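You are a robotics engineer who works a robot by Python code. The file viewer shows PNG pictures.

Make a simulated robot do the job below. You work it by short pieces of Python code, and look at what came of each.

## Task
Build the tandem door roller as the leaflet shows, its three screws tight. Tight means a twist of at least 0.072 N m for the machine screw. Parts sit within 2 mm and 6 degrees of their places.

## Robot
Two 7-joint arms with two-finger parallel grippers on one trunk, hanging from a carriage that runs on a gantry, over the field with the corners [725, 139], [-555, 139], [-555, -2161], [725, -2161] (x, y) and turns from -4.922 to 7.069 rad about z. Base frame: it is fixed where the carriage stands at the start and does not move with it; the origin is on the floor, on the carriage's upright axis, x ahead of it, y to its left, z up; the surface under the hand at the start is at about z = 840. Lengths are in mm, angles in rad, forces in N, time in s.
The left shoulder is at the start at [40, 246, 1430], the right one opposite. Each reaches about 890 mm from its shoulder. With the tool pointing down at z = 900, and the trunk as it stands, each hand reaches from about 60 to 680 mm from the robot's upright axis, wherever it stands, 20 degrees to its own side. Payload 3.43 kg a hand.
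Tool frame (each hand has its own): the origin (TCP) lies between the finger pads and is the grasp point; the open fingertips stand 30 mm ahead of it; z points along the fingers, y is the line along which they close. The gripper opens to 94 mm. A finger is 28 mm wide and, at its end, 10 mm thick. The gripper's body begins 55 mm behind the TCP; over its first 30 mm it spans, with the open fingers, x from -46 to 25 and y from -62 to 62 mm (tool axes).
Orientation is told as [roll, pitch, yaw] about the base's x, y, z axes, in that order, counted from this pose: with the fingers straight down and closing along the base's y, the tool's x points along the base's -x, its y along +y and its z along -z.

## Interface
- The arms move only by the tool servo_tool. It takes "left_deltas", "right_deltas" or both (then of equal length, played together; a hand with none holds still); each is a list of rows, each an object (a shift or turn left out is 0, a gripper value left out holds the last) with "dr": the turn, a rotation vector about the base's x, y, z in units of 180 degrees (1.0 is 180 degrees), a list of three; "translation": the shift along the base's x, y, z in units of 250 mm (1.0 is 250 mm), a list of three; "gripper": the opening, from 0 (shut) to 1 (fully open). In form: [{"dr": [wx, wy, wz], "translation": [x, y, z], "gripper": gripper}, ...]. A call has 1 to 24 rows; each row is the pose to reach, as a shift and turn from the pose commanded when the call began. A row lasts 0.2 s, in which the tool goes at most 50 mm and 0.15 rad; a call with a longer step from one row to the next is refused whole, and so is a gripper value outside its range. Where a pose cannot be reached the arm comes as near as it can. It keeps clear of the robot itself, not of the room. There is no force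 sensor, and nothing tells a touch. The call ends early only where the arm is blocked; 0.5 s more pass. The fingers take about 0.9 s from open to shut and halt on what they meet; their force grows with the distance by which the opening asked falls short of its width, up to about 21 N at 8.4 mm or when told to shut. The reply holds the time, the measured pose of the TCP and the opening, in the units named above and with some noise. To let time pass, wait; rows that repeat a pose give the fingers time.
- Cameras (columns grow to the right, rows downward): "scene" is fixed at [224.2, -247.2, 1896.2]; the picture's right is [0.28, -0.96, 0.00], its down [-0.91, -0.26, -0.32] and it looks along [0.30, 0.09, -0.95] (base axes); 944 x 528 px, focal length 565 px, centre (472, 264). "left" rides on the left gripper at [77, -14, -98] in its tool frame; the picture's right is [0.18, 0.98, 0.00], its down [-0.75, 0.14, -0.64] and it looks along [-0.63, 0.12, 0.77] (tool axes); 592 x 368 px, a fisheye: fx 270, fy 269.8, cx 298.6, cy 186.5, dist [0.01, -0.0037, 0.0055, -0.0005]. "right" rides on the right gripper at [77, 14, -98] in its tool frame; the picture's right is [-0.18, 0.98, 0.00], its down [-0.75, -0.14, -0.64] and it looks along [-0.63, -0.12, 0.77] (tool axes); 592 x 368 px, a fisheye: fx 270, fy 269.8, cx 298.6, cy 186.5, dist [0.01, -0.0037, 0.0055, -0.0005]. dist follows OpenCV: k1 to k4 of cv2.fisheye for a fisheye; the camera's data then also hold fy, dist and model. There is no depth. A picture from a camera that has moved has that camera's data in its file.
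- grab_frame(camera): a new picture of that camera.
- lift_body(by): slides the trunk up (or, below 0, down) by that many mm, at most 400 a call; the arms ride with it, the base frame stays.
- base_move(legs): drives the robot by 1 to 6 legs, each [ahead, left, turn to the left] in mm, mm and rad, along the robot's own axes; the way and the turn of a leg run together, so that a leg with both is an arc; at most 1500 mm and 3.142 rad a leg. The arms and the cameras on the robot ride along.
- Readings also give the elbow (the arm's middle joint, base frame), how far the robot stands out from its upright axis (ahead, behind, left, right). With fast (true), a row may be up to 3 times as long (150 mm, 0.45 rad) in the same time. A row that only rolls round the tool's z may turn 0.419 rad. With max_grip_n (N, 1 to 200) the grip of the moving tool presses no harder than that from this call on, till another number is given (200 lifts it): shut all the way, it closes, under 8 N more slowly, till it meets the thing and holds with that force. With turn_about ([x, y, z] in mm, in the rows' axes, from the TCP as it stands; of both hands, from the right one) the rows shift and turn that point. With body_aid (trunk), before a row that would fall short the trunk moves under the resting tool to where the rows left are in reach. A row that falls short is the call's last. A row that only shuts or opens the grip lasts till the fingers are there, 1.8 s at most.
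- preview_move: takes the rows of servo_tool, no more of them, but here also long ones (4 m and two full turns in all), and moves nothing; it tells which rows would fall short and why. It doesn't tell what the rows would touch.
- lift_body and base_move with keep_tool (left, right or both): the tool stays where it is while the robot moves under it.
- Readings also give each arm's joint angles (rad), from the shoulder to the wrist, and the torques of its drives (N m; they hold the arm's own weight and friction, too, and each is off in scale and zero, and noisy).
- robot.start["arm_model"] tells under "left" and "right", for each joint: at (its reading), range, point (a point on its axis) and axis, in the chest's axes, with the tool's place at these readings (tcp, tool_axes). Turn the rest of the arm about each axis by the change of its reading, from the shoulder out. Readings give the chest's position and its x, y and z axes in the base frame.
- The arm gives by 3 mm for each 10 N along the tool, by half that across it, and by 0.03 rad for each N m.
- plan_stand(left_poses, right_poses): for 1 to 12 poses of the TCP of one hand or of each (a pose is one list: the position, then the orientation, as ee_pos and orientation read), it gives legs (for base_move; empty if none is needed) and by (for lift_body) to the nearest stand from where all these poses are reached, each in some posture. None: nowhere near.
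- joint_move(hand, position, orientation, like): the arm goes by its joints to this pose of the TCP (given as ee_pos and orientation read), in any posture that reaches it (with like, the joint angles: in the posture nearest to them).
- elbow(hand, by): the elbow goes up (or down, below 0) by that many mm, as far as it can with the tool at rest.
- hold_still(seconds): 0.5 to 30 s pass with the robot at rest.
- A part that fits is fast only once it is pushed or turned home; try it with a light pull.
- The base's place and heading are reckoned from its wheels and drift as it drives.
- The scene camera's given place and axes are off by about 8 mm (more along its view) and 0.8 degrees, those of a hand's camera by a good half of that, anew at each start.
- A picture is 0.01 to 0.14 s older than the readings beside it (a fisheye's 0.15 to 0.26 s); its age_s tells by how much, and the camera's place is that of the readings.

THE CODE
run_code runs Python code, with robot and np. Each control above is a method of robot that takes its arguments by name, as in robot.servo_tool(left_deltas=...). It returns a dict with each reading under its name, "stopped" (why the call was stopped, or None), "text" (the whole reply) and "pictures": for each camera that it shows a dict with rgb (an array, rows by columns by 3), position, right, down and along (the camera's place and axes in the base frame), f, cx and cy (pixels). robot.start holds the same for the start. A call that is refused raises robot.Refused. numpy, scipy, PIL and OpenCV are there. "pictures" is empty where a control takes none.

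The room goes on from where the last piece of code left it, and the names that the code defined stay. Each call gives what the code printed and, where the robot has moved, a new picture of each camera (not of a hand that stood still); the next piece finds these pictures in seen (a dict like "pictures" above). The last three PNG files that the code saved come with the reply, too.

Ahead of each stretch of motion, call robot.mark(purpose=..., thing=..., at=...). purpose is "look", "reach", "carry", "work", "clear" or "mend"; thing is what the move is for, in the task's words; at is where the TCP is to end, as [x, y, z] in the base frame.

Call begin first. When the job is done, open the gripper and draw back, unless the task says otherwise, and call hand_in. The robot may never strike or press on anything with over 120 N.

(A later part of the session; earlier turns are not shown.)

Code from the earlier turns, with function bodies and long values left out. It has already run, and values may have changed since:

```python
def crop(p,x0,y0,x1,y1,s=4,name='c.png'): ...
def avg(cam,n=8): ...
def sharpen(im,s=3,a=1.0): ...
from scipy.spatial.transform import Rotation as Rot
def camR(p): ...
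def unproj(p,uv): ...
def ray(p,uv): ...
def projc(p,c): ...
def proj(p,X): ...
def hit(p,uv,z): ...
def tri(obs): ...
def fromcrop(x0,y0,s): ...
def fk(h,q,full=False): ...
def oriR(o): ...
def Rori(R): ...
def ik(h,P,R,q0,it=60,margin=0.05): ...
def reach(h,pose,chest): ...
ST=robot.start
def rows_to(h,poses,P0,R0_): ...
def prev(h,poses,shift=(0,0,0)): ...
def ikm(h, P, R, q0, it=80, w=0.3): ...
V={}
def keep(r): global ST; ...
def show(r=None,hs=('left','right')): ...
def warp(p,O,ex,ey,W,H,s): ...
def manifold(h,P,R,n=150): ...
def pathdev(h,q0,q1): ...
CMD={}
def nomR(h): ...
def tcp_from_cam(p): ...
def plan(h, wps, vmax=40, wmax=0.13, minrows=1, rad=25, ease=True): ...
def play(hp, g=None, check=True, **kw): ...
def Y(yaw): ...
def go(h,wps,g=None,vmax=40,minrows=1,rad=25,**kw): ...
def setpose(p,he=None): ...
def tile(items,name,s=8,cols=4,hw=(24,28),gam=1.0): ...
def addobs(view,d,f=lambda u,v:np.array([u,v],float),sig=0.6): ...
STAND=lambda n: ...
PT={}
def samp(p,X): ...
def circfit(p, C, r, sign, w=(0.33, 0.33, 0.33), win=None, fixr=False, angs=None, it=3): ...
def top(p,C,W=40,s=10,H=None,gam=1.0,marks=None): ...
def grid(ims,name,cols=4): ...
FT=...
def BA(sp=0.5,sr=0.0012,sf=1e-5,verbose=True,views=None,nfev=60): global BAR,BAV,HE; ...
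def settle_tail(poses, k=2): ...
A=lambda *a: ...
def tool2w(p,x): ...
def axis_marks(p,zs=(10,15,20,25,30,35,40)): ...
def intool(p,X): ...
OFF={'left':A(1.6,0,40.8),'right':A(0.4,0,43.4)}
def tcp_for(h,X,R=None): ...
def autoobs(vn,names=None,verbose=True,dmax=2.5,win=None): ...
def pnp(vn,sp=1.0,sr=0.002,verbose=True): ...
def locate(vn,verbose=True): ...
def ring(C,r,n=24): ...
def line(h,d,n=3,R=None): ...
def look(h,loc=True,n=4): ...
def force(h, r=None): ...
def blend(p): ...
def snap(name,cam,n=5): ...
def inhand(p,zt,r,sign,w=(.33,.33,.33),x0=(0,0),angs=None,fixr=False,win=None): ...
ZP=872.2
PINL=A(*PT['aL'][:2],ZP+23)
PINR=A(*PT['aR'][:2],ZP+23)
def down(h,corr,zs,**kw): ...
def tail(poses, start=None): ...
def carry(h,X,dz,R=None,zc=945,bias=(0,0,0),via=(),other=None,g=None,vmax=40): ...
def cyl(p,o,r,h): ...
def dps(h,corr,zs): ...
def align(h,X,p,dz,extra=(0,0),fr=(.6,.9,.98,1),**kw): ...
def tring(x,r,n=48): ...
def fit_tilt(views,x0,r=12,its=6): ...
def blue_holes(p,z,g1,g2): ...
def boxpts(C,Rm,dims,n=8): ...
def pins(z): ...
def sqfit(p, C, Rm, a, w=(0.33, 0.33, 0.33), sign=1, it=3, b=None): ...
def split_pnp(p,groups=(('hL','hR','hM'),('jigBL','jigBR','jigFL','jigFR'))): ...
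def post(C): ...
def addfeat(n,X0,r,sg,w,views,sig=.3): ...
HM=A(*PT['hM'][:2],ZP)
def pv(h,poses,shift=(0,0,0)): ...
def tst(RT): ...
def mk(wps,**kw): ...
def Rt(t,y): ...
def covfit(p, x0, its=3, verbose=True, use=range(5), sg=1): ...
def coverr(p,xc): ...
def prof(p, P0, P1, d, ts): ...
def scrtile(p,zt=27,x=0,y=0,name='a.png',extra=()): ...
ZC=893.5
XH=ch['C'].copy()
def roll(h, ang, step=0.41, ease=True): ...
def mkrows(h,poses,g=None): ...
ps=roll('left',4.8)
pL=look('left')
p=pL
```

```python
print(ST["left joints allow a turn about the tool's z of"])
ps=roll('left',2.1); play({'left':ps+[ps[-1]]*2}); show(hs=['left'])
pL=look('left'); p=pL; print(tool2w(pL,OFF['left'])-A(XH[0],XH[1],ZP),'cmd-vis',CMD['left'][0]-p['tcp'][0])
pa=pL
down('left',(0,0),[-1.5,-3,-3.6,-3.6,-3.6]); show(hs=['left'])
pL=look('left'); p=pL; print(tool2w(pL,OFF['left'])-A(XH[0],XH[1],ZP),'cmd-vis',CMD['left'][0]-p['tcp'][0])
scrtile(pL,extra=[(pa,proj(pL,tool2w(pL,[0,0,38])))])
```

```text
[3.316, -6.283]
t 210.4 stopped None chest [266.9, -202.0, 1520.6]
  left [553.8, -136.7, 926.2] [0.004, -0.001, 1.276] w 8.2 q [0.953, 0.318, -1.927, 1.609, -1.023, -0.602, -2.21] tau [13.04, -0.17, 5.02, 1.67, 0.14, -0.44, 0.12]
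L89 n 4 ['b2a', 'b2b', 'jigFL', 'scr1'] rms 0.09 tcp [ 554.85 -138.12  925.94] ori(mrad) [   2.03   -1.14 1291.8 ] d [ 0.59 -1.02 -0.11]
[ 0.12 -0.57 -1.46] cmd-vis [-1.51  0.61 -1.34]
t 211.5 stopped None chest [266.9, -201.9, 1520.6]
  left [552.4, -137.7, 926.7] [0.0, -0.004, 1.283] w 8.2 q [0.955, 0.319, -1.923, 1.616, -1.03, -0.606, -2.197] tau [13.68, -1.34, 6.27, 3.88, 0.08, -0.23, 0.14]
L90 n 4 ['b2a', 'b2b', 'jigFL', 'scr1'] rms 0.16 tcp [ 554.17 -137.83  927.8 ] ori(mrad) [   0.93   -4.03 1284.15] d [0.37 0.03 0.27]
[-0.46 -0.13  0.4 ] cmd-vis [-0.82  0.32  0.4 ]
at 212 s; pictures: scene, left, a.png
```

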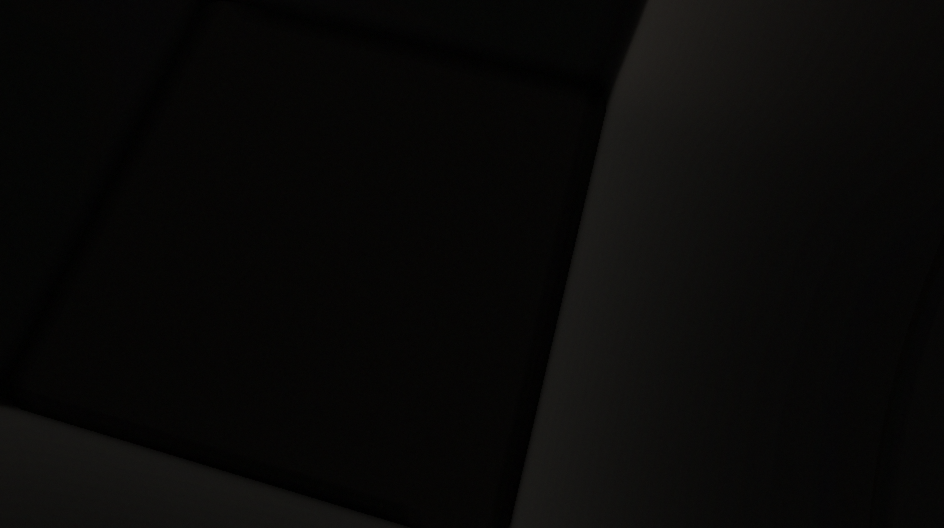

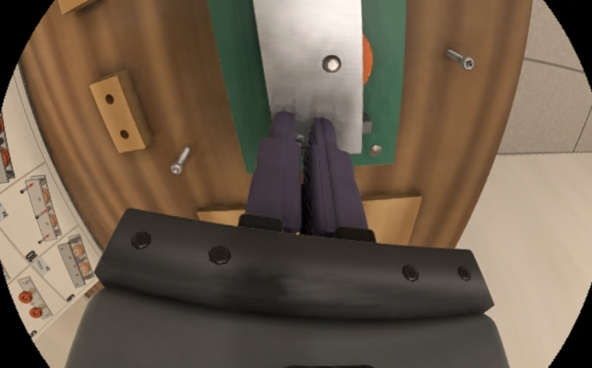

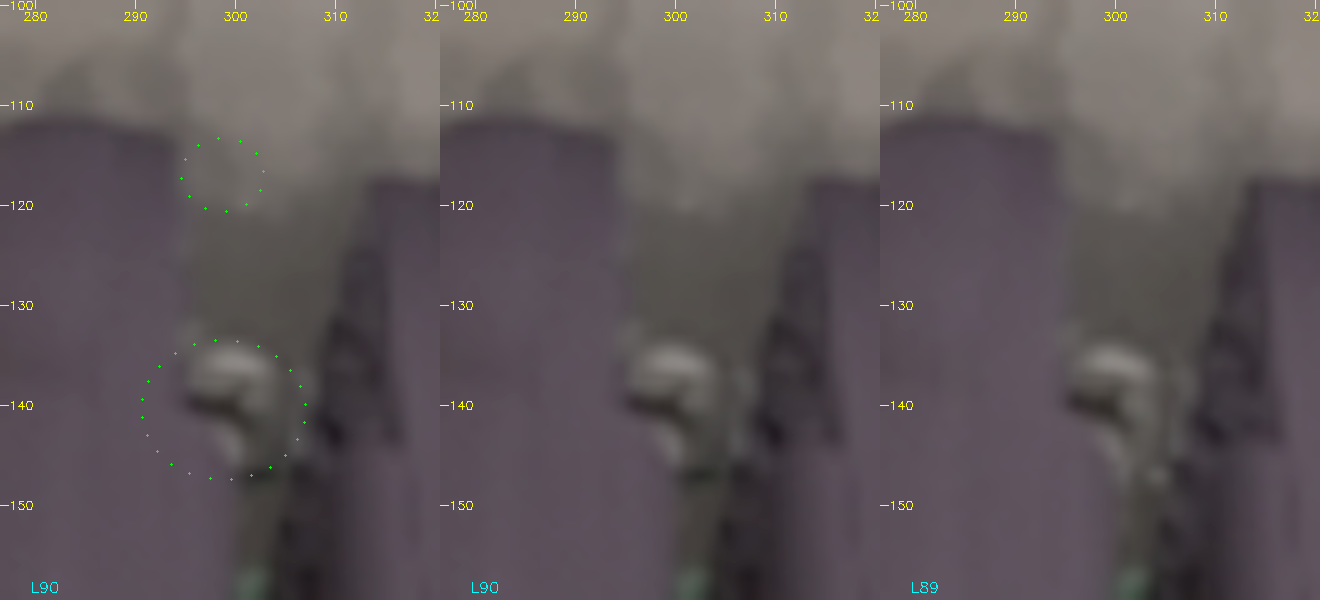

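```python
for vn in ('L87','L89','L90'):
    p=V[vn]; ca=circfit(p,A(PINL[0],PINL[1],ZC),4.3,1); print(vn,ca['C']-PINL,ca['r'],ca['inl'],proj(p,ca['C']))
grid([top(V[vn],A(544,-150,ZC),W=90,H=70,s=6.5,gam=.8) for vn in ('L89','L90')]+[top(V[vn],A(544,-150,ZP),W=90,H=70,s=6.5,gam=.8) for vn in ('L89','L90')],'a.png',2)
```

```text
L87 [ 0.17 -0.8  -1.7 ] 4.479370728526459 1.0 [369.37  94.73]
L89 [ 0.34 -1.02 -1.7 ] 4.508132296345644 1.0 [332.16  64.02]
L90 [-0.32 -0.28 -1.7 ] 4.55339253532699 1.0 [331.22  63.56]
at 212 s; pictures: a.png
```

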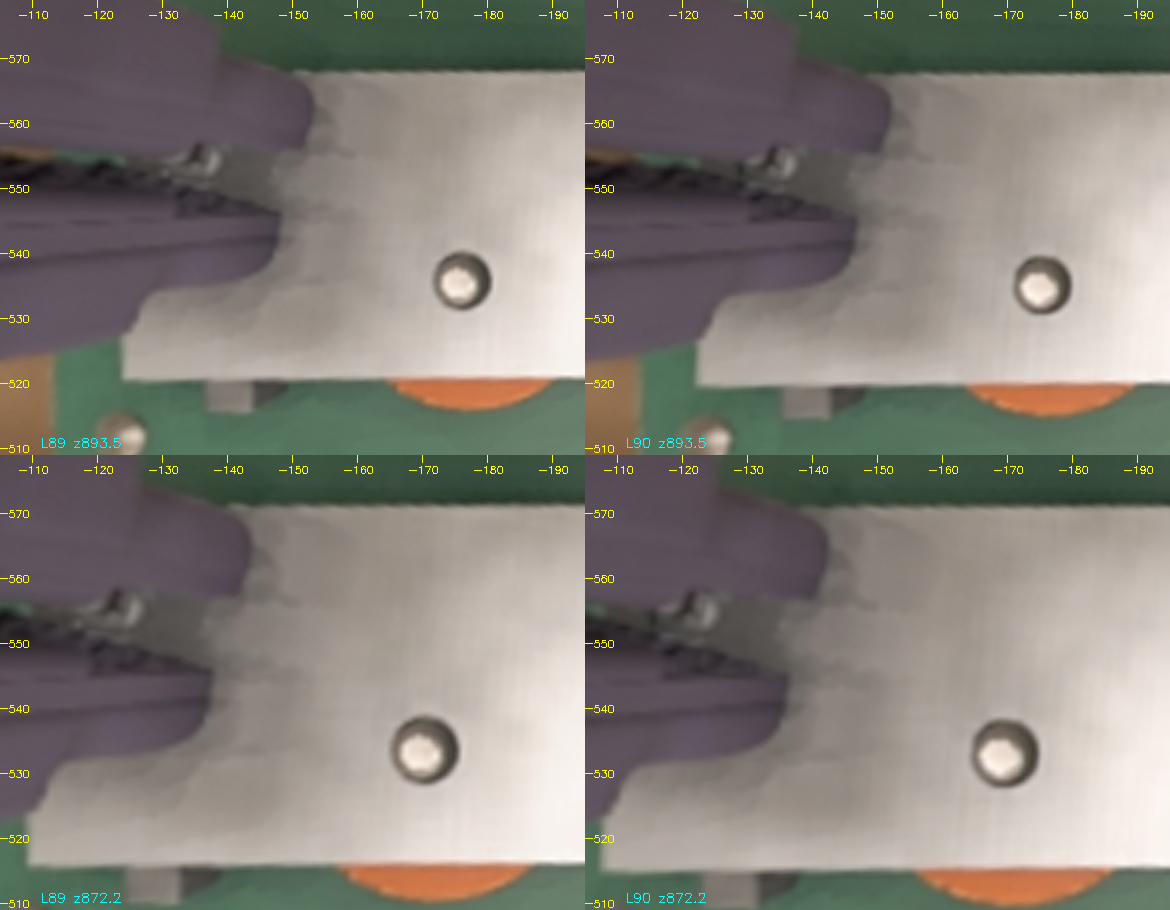

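```python
obs=[]
for vn in ('L76','L77','L83','L86','L90','L70'):
    c=circfit(V[vn],A(652.3,-103.9,866.8),4.2,-1,win=1.5)
    if c: print(vn,c['C'],c['r'],c['inl']); 
    if c and c['inl']>.5: obs.append((V[vn],proj(V[vn],c['C'])))
print(tri(obs))
robot.mark(purpose='clear',thing='screw',at=(CMD['left'][0]+A(0,0,20)).tolist())
P0,R_=CMD['left']
play({'left':[(P0+A(0.2,0,-z),R_) for z in (1.6,2.6,2.8,2.8,2.8)]},{'left':[0,0,0,16,16]}); show(hs=['left'])
pL=look('left'); p=pL; ca=circfit(p,A(PINL[0],PINL[1],ZC),4.3,1); print(ca['C']-PINL,p['tcp'][0])
scrtile(pL)
```

```text
L76 [ 651.86 -103.97  866.8 ] 3.877171054924331 1.0
L77 [ 651.16 -103.01  866.8 ] 3.86897099204583 1.0
L83 [ 652.   -104.07  866.8 ] 4.288637833343069 0.9444444444444444
L86 [ 652.13 -104.15  866.8 ] 4.253527613671362 0.9166666666666666
L90 [ 652.03 -104.1   866.8 ] 4.445940074169907 0.7777777777777778
L70 [ 651.14 -104.25  866.8 ] 3.938191813862174 0.9166666666666666
(array([ 651.79, -103.99,  867.21]), [array([0.3, 0.2]), array([-0.2, -1.8]), array([-0. ,  0.4]), array([0.1, 0.6]), array([0.1, 0.4]), array([-0.5, -0.3])])
t 213.0 stopped None chest [266.9, -201.8, 1520.7]
  left [553.4, -136.5, 926.4] [0.0, -0.004, 1.283] w 16.3 q [0.951, 0.318, -1.925, 1.609, -1.023, -0.604, -2.204] tau [13.14, -0.53, 5.78, 3.35, 0.29, -0.26, 0.1]
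L91 n 4 ['b2a', 'b2b', 'jigFL', 'scr1'] rms 0.14 tcp [ 554.29 -137.56  925.72] ori(mrad) [   0.92   -3.89 1284.29] d [ 0.35 -0.4  -0.45]
[-0.09 -0.38 -1.7 ] [ 554.29 -137.56  925.72]
at 213 s; pictures: scene, left, a.png
```

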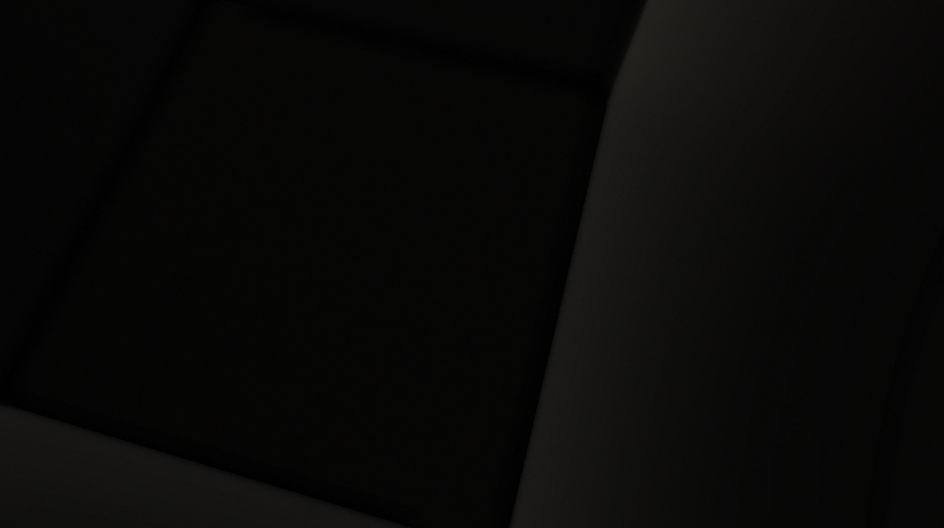

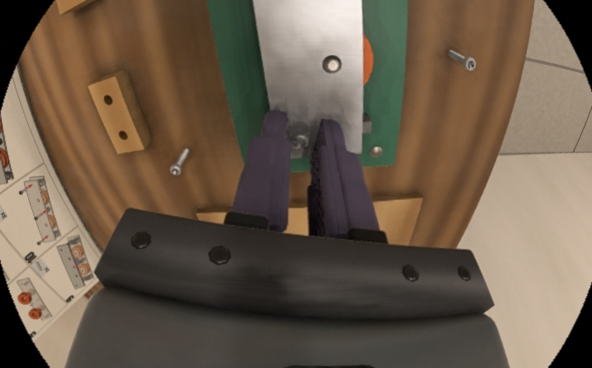

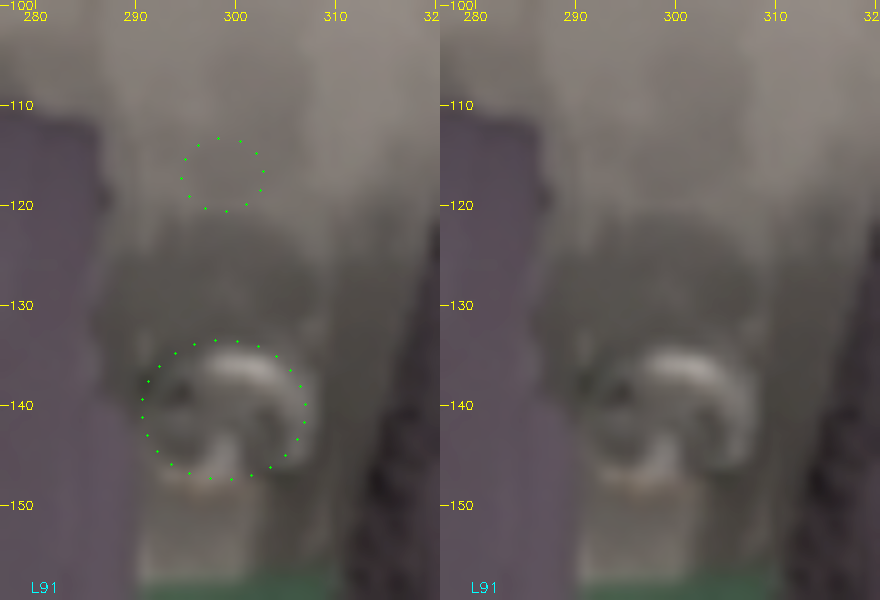

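```python
S2=A(652.0,-104.05,867.0)
P0,R_=CMD['left']; RS=Y(1.283+2.6)
robot.mark(purpose='reach',thing='screw',at=(S2+A(0,0,27)).tolist())
first=[(P0+A(0,0,z),R_) for z in (4,11)]
ps=mk([(P0+A(6,2,24),Y(1.283+.2)),(S2+A(-14,-5,76),Y(1.283+2.3)),(S2+A(-.7,-.2,27+13),RS)],wmax=.145); print(len(ps))
play({'left':ps},{'left':[16,16,20]}); show(hs=['left'])
pL=look('left'); p=pL
c=circfit(p,S2,4.2,-1,win=1.5); print(c['C'],c['r'],c['inl'],p['tcp'][0],CMD['left'][0])
tile([(pL,proj(pL,S2),proj(pL,np.r_[ring(S2,4.25,24),ring(S2-A(0,0,28.2),2.5,12)])),(pL,proj(pL,S2))],'a.png',s=10,cols=2,hw=(26,32),gam=.8)
```

```text
25
t 218.4 stopped None chest [266.9, -201.8, 1520.7]
  left [651.0, -102.8, 907.0] [0.002, 0.001, -2.402] w 20.4 q [0.661, 0.365, -1.323, 1.292, -1.119, -0.742, -0.197] tau [13.87, 0.02, 5.13, 4.54, 0.27, -0.3, 0.09]
L92 n 3 ['b2a', 'b2b', 'b3a'] rms 0.08 tcp [ 652.83 -103.35  907.59] ori(mrad) [    2.24     1.05 -2399.8 ] d [1.24 0.59 0.11]
[ 652.16 -103.81  867.  ] 3.8321283037353138 0.8472222222222222 [ 652.83 -103.35  907.59] [ 651.3  -104.25  907.  ]
at 218 s; pictures: scene, left, a.png
```

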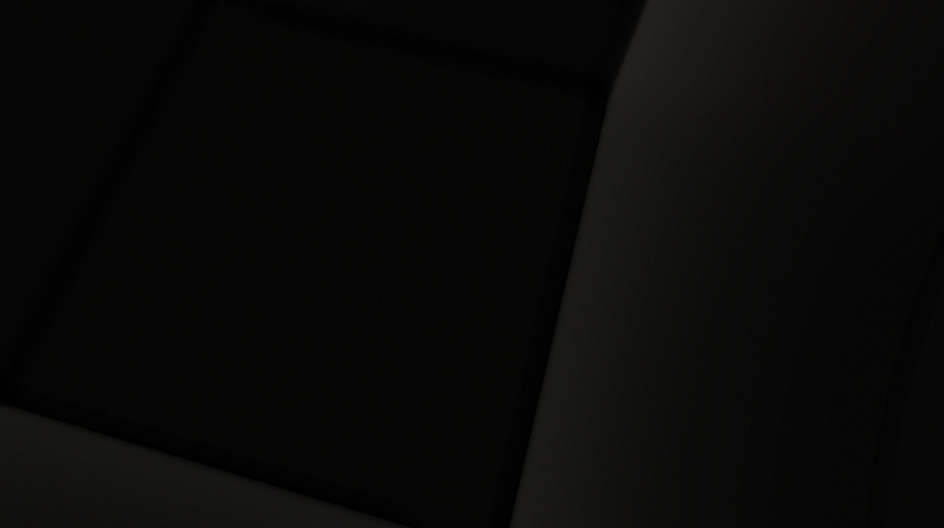

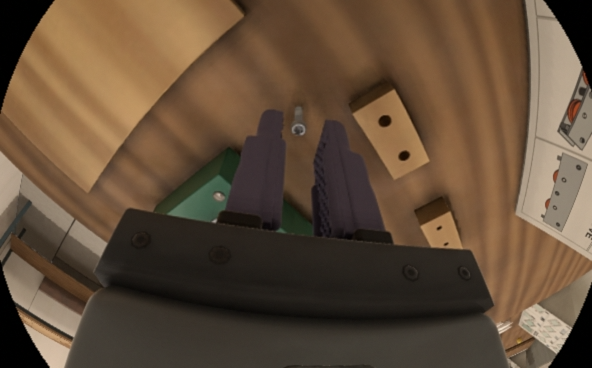

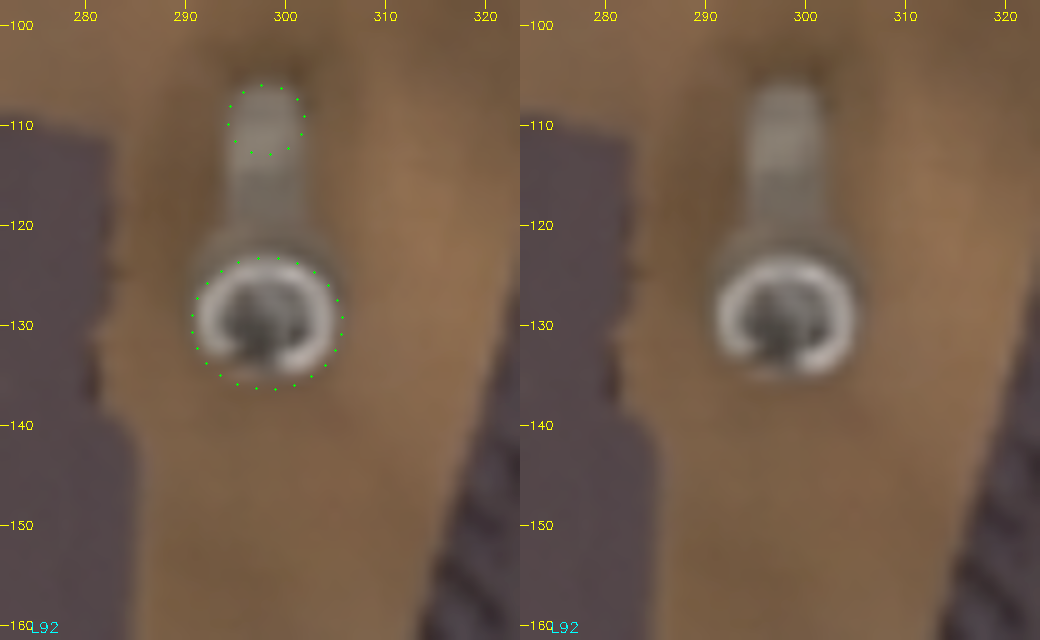

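```python
P0,RS=CMD['left']; d=A(-0.5,-0.4,-13.6)
play({'left':[(P0+d*f,RS) for f in (.35,.7,.92,.99,1,1)]},{'left':[19,17,15,14,13.5,13.5]}); show(hs=['left'])
pL=look('left'); p=pL; print(intool(p,A(652.1,-103.9,867)))
scrtile(pL)
```

```text
t 220.1 stopped None chest [266.9, -201.8, 1520.7]
  left [651.4, -104.3, 894.5] [0.001, 0.001, -2.402] w 13.4 q [0.654, 0.349, -1.34, 1.244, -1.072, -0.731, -0.237] tau [13.87, -0.34, 5.11, 4.23, 0.28, -0.31, 0.11]
L93 n 2 ['b2a', 'b2b'] rms 0.07 tcp [ 651.74 -103.85  893.78] ori(mrad) [    0.82     1.08 -2401.34] d [ 0.19  0.96 -0.56]
[ 0.2   0.26 26.78]
at 220 s; pictures: scene, left, a.png
```

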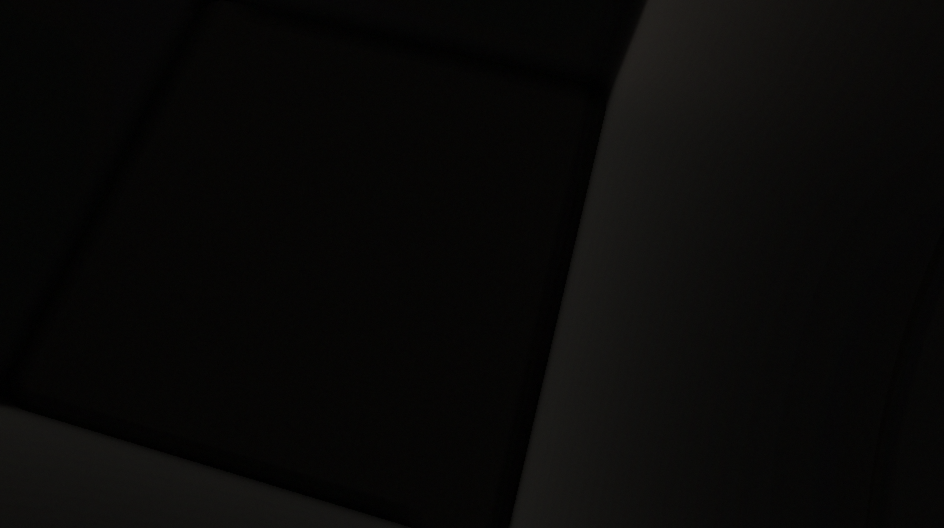

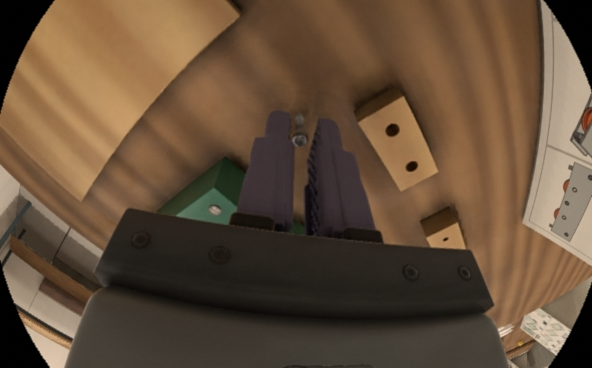

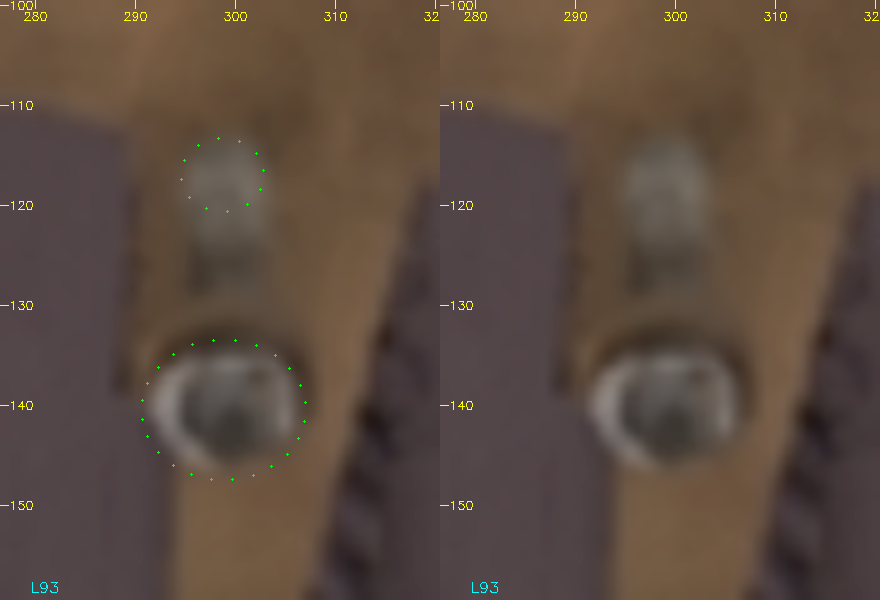

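```python
play({'left':[CMD['left']]*2},{'left':0},max_grip_n=12); show(hs=['left'])
pa=look('left',loc=False)
assert 7.5<ST['left_gripper_width']<9
OFF['left']=A(0.3,0.2,55.0)
XH2=A(HM[0],HM[1]-.4,ZC); RS=Y(0.0)
P0,R_=CMD['left']; T=tcp_for('left',XH2+A(0,0,4.5),RS)+A(-.9,-.3,-.8)
robot.mark(purpose='carry',thing='screw',at=T.tolist())
first=[(P0+A(0,0,z),R_) for z in (3,10,22)]
ps=mk([(P0+A(-8,-4,72),Y(-2.4+.5)),(T+A(8,6,14),Y(-.1)),(T,RS)],wmax=.145); print(len(ps))
play({'left':ps}); show(hs=['left'])
FT.pop('cm',None)
pL=look('left'); p=pL
def holefit(p,X,yaw):
    a0=yaw+np.pi; ch=circfit(p,X,2.75,1,fixr=True,angs=np.linspace(a0-.9,a0+.9,30)); return ch['C']
for nm,Pn in (('L',PINL),('R',PINR)):
    ca=circfit(p,A(Pn[0],Pn[1],ZC),4.4,1); print(nm,ca['C']-Pn,ca['r'],ca['inl'])
Xm=holefit(p,XH2,0); print('hole',Xm-HM,'err',tool2w(p,OFF['left'])-Xm,'cmd-vis',CMD['left'][0]-p['tcp'][0])
scrtile(pL,26.8,.3,.2,extra=[(pL,proj(pL,XH2),proj(pL,ring(Xm,2.75,16)))])
```

```text
t 221.1 stopped None chest [266.9, -201.8, 1520.7]
  left [651.4, -104.3, 894.6] [0.001, 0.001, -2.402] w 8.2 q [0.654, 0.349, -1.34, 1.244, -1.072, -0.731, -0.237] tau [13.93, -0.06, 5.1, 4.24, 0.27, -0.31, 0.12]
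24
t 226.0 stopped None chest [266.9, -201.8, 1520.9]
  left [529.6, -212.4, 952.1] [0.003, 0.002, -0.004] w 8.2 q [0.712, 0.182, -1.576, 1.543, -1.332, -0.831, 2.82] tau [11.36, -4.03, 5.19, 5.08, 0.31, -0.23, 0.06]
L95 n 2 ['jigBR', 'jigFR'] rms 0.11 tcp [ 530.13 -212.33  953.3 ] ori(mrad) [ 2.8   2.04 -3.34] d [0.22 0.   0.51]
L [ 0.69 -0.51 -1.7 ] 4.523245858793144 0.7916666666666666
R [ 0.78 -0.45 -1.7 ] 4.502290712875811 1.0
hole [ 0.32 -0.85 21.3 ] err [-1.04 -0.04  4.8 ] cmd-vis [-0.29  0.34 -1.1 ]
at 226 s; pictures: scene, left, a.png
```

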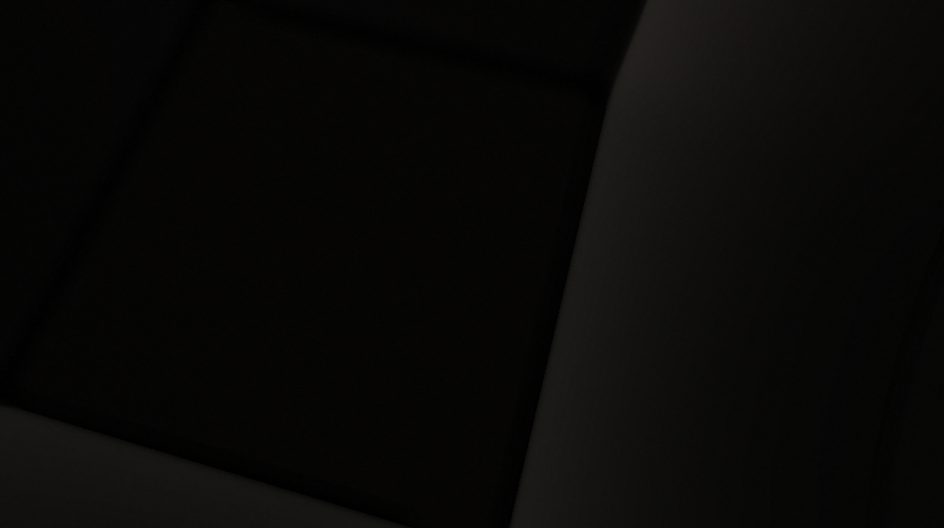

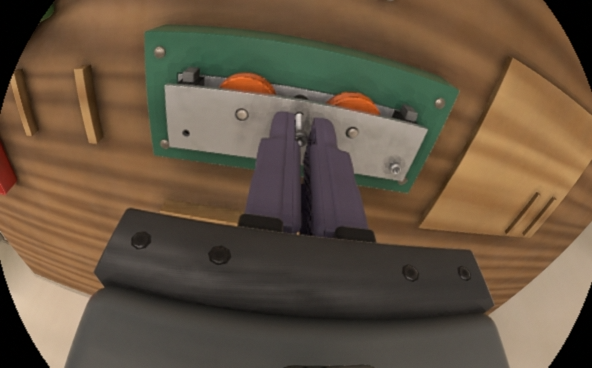

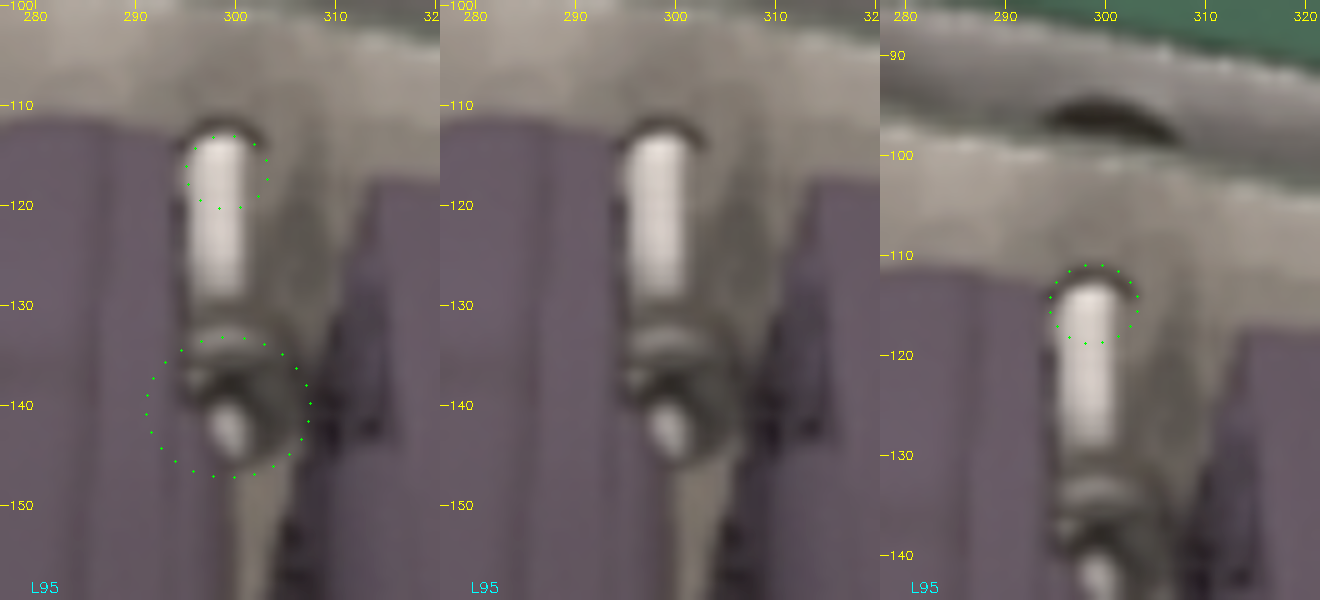

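```python
OFF['left']=A(0.5,0.1,55.0); Xm=A(HM[0]+.4,HM[1]-.7,ZC)
PT['caR']=ca['C'].copy(); FT['caR']=(4.5,1)
down('left',(0.85,0.0),[1.8,3,3.4,3.5]); show(hs=['left'])
pL=look('left'); p=pL; print(tool2w(pL,OFF['left'])-Xm,'cmd-vis',CMD['left'][0]-p['tcp'][0])
scrtile(pL,26.8,.5,.1,extra=[(pL,proj(pL,XH2),proj(pL,ring(Xm,2.75,16)))])
```

```text
t 226.9 stopped None chest [266.9, -201.8, 1520.9]
  left [530.0, -211.5, 949.3] [0.003, 0.002, -0.006] w 8.2 q [0.71, 0.182, -1.578, 1.532, -1.316, -0.831, 2.805] tau [10.99, -3.98, 5.11, 4.85, 0.35, -0.26, 0.08]
L96 n 2 ['jigFR', 'caR'] rms 0.03 tcp [ 530.7  -212.07  950.02] ori(mrad) [ 2.94  2.08 -6.22] d [-0.12 -0.13  0.27]
[-0.75 -0.01  1.52] cmd-vis [-0.01  0.08 -1.32]
at 227 s; pictures: scene, left, a.png
```

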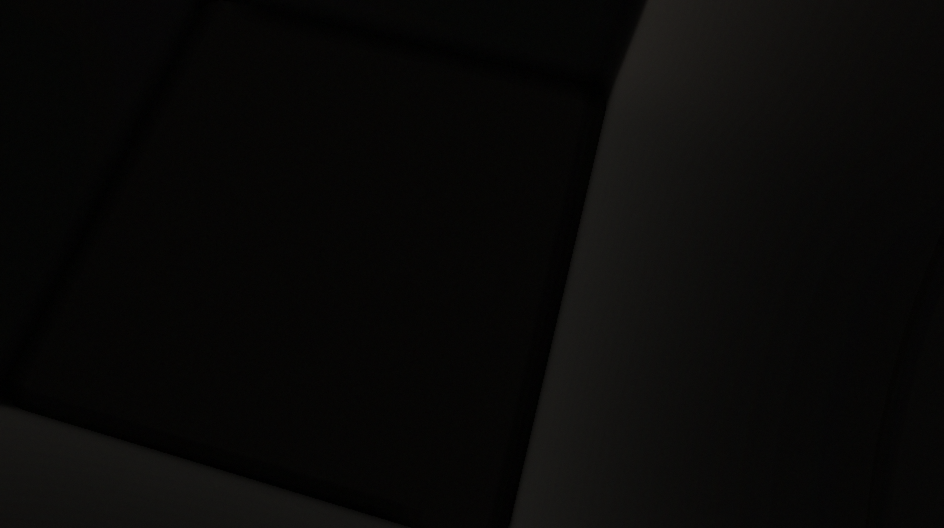

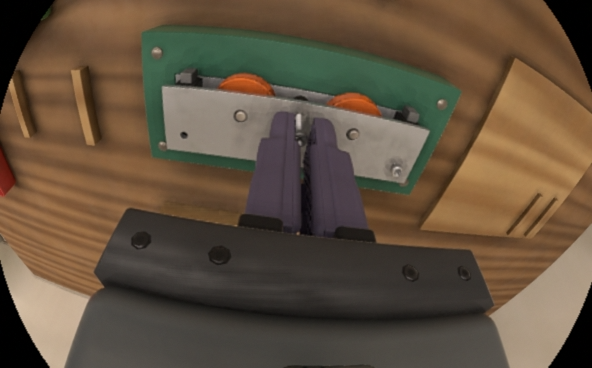

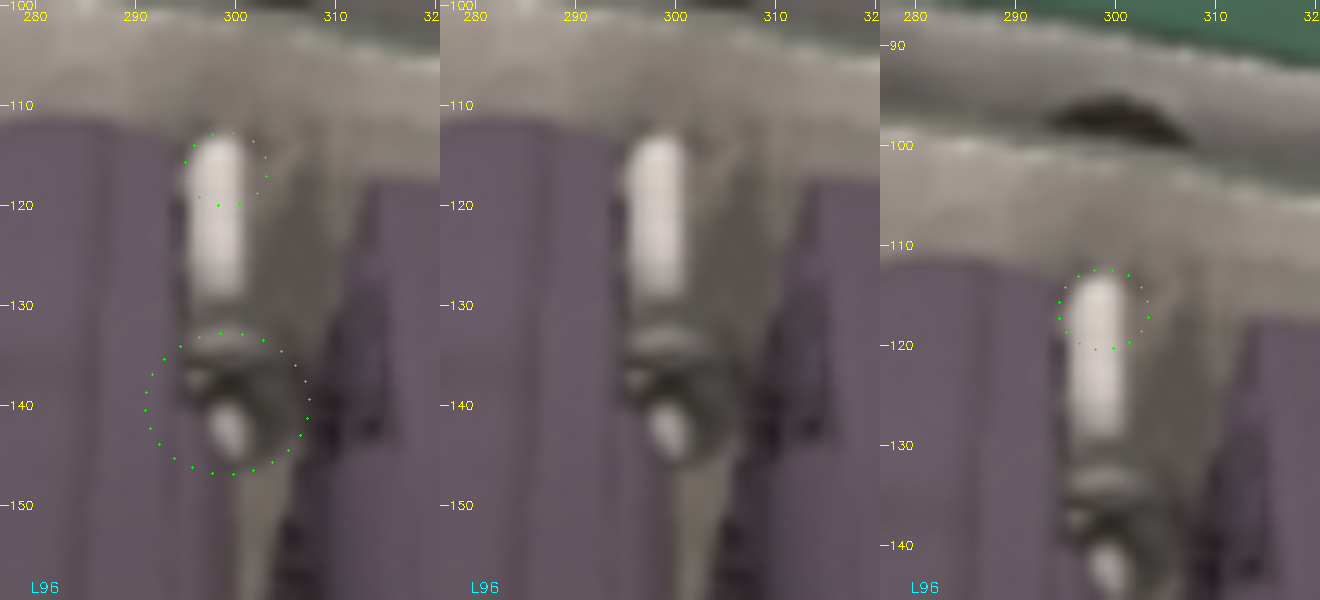

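```python
down('left',(0.45,-0.1),[0.5,1.5,2.8,3.7,4,4]); show(hs=['left'])
pL=look('left'); p=pL; print(tool2w(pL,OFF['left'])-Xm,'cmd-vis',CMD['left'][0]-p['tcp'][0])
scrtile(pL,26.8,.5,.1,extra=[(pL,proj(pL,XH2),proj(pL,ring(Xm,2.75,16)))])
```

```text
t 228.2 stopped None chest [267.0, -201.8, 1520.9]
  left [531.3, -211.9, 945.6] [0.003, 0.0, -0.006] w 8.2 q [0.705, 0.178, -1.583, 1.517, -1.297, -0.831, 2.786] tau [10.88, -4.74, 5.16, 4.77, 0.29, -0.2, 0.14]
L97 n 3 ['jigFL', 'jigFR', 'caR'] rms 0.10 tcp [ 530.9  -212.67  945.3 ] ori(mrad) [ 2.98 -0.03 -4.32] d [-0.18  0.16 -0.28]
[-0.44 -0.61 -3.2 ] cmd-vis [ 0.24  0.58 -0.6 ]
at 228 s; pictures: scene, left, a.png
```

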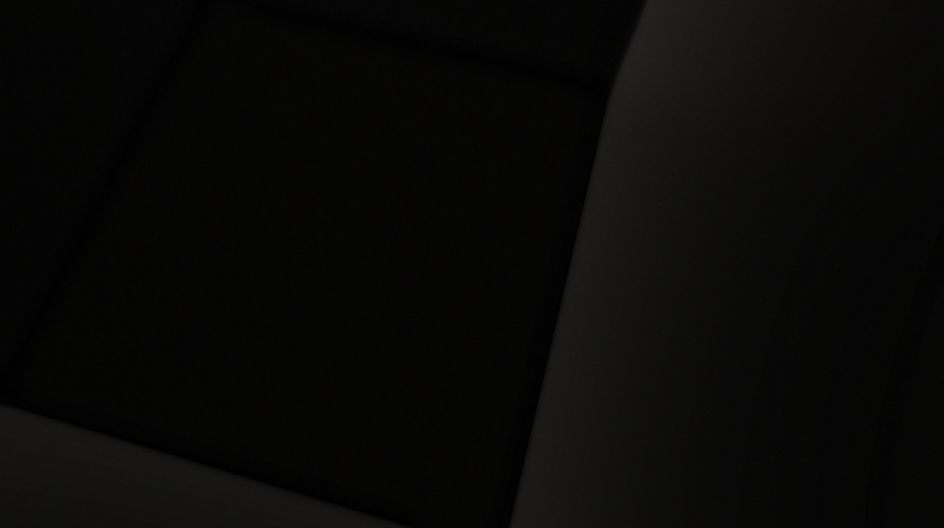

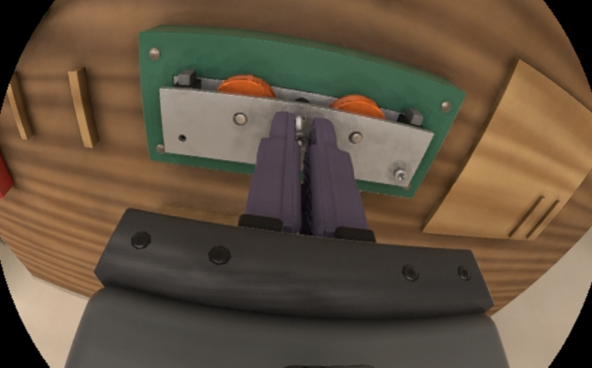

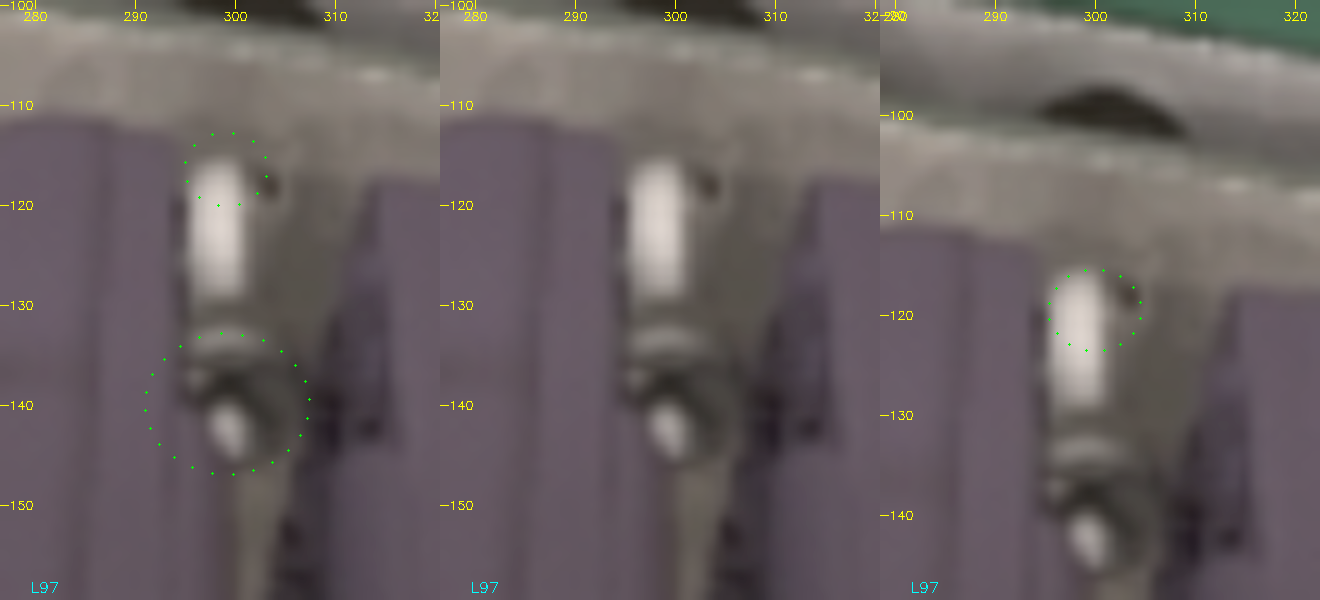

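```python
down('left',(0.15,0.7),[1,2.6,5.5,9.5,13,15.8,17.5,18.7,19.4,19.5]); show(hs=['left'])
pL=look('left'); p=pL; print(tool2w(pL,OFF['left'])-A(Xm[0],Xm[1],ZP),'cmd-vis',CMD['left'][0]-p['tcp'][0])
print(ST["left joints allow a turn about the tool's z of"]); print(pv('left',roll('left',5.4)))
scrtile(pL,26.8,.5,.1,extra=[(pL,proj(pL,XH2),proj(pL,ring(Xm,2.75,16)))])
```

```text
t 230.3 stopped None chest [267.0, -201.7, 1521.0]
  left [530.8, -211.2, 928.0] [0.003, 0.002, -0.006] w 8.2 q [0.691, 0.178, -1.6, 1.47, -1.222, -0.829, 2.714] tau [9.97, -3.22, 4.51, 3.69, 0.57, -0.25, 0.14]
L98 n 3 ['jigFL', 'jigFR', 'caR'] rms 0.20 tcp [ 530.92 -211.49  927.9 ] ori(mrad) [ 0.74  2.24 -4.83] d [-0.48  0.53 -0.44]
[-0.54  0.45  0.71] cmd-vis [ 0.36  0.09 -2.7 ]
[6.283, -3.316]
every row is in reach
at 230 s; pictures: scene, left, a.png
```

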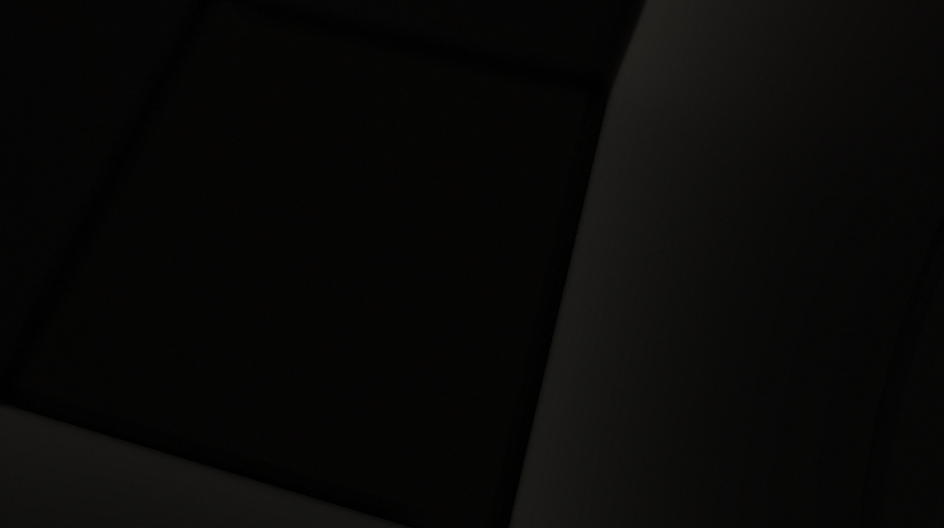

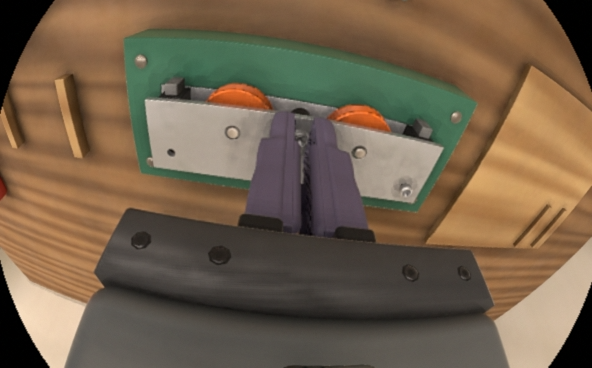

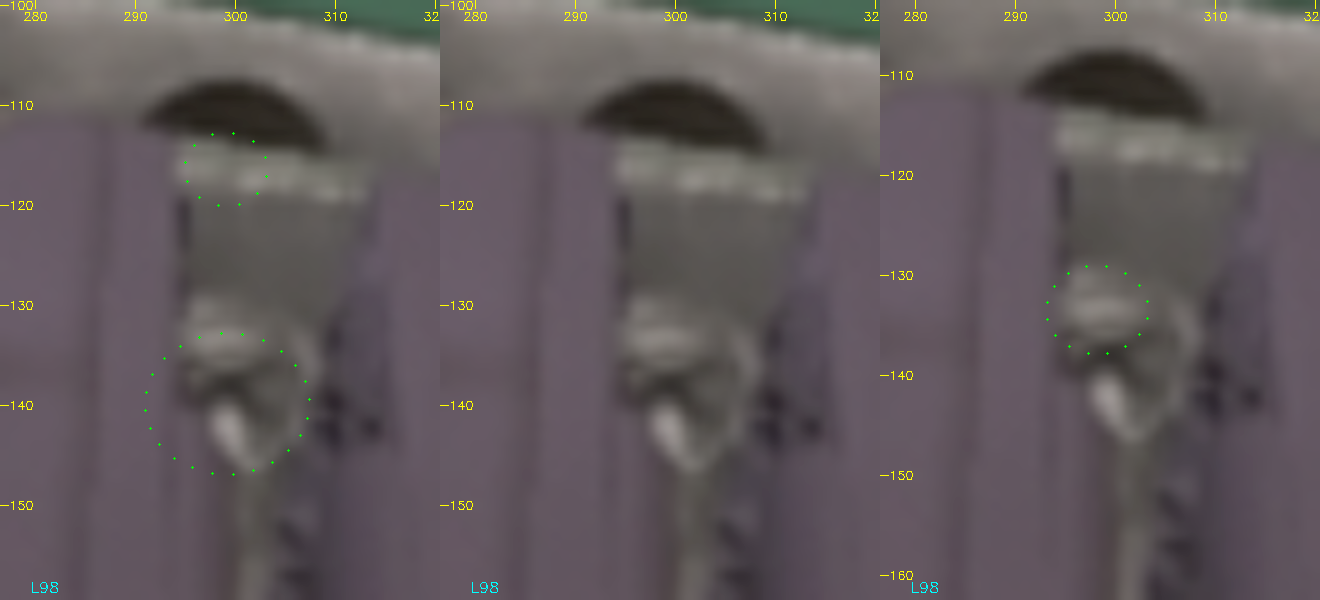

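```python
robot.mark(purpose='work',thing='screw',at=CMD['left'][0].tolist())
def stroke(h,ang,d=(0,0,0)):
    sv=CMD[h]; f=(sv[0]+np.asarray(d,float),sv[1]@Rot.from_rotvec([0,0,0.14*np.sign(ang)]).as_matrix()); CMD[h]=f
    P0,R0=f; rest=abs(ang)-0.14; n=int(np.ceil(rest/0.41+0.6)); w=np.ones(n); w[-1]=.4
    a=np.cumsum(w)/w.sum()*rest*np.sign(ang); CMD[h]=sv
    return [f]+[(P0,R0@Rot.from_rotvec([0,0,x]).as_matrix()) for x in a]
ps=stroke('left',5.6,(-0.3,0,0)); play({'left':ps+[ps[-1]]*2}); show(hs=['left'])
pL=look('left'); p=pL; print(tool2w(pL,OFF['left'])-A(Xm[0],Xm[1],ZP),'cmd-vis',CMD['left'][0]-p['tcp'][0])
scrtile(pL,26.8,.5,.1,extra=[(pL,proj(pL,XH2),proj(pL,ring(Xm,2.75,16)))])
```

```text
t 233.8 stopped None chest [266.4, -200.2, 1520.2]
  left [530.8, -209.5, 926.0] [0.002, 0.002, 0.68] w 8.1 q [1.169, -0.056, -2.286, 1.543, -0.869, -0.38, -2.428] tau [13.41, -2.53, 6.03, 0.75, 0.25, -0.43, 0.14]
L99 n 5 ['b3a', 'b3b', 'b3c', 'jigBR', 'caR'] rms 0.09 tcp [ 531.16 -211.43  925.55] ori(mrad) [  2.78   2.66 679.65] d [-0.07 -1.68 -0.78]
[-0.34  0.15 -1.64] cmd-vis [-0.18  0.04 -0.35]
at 234 s; pictures: scene, left, a.png
```

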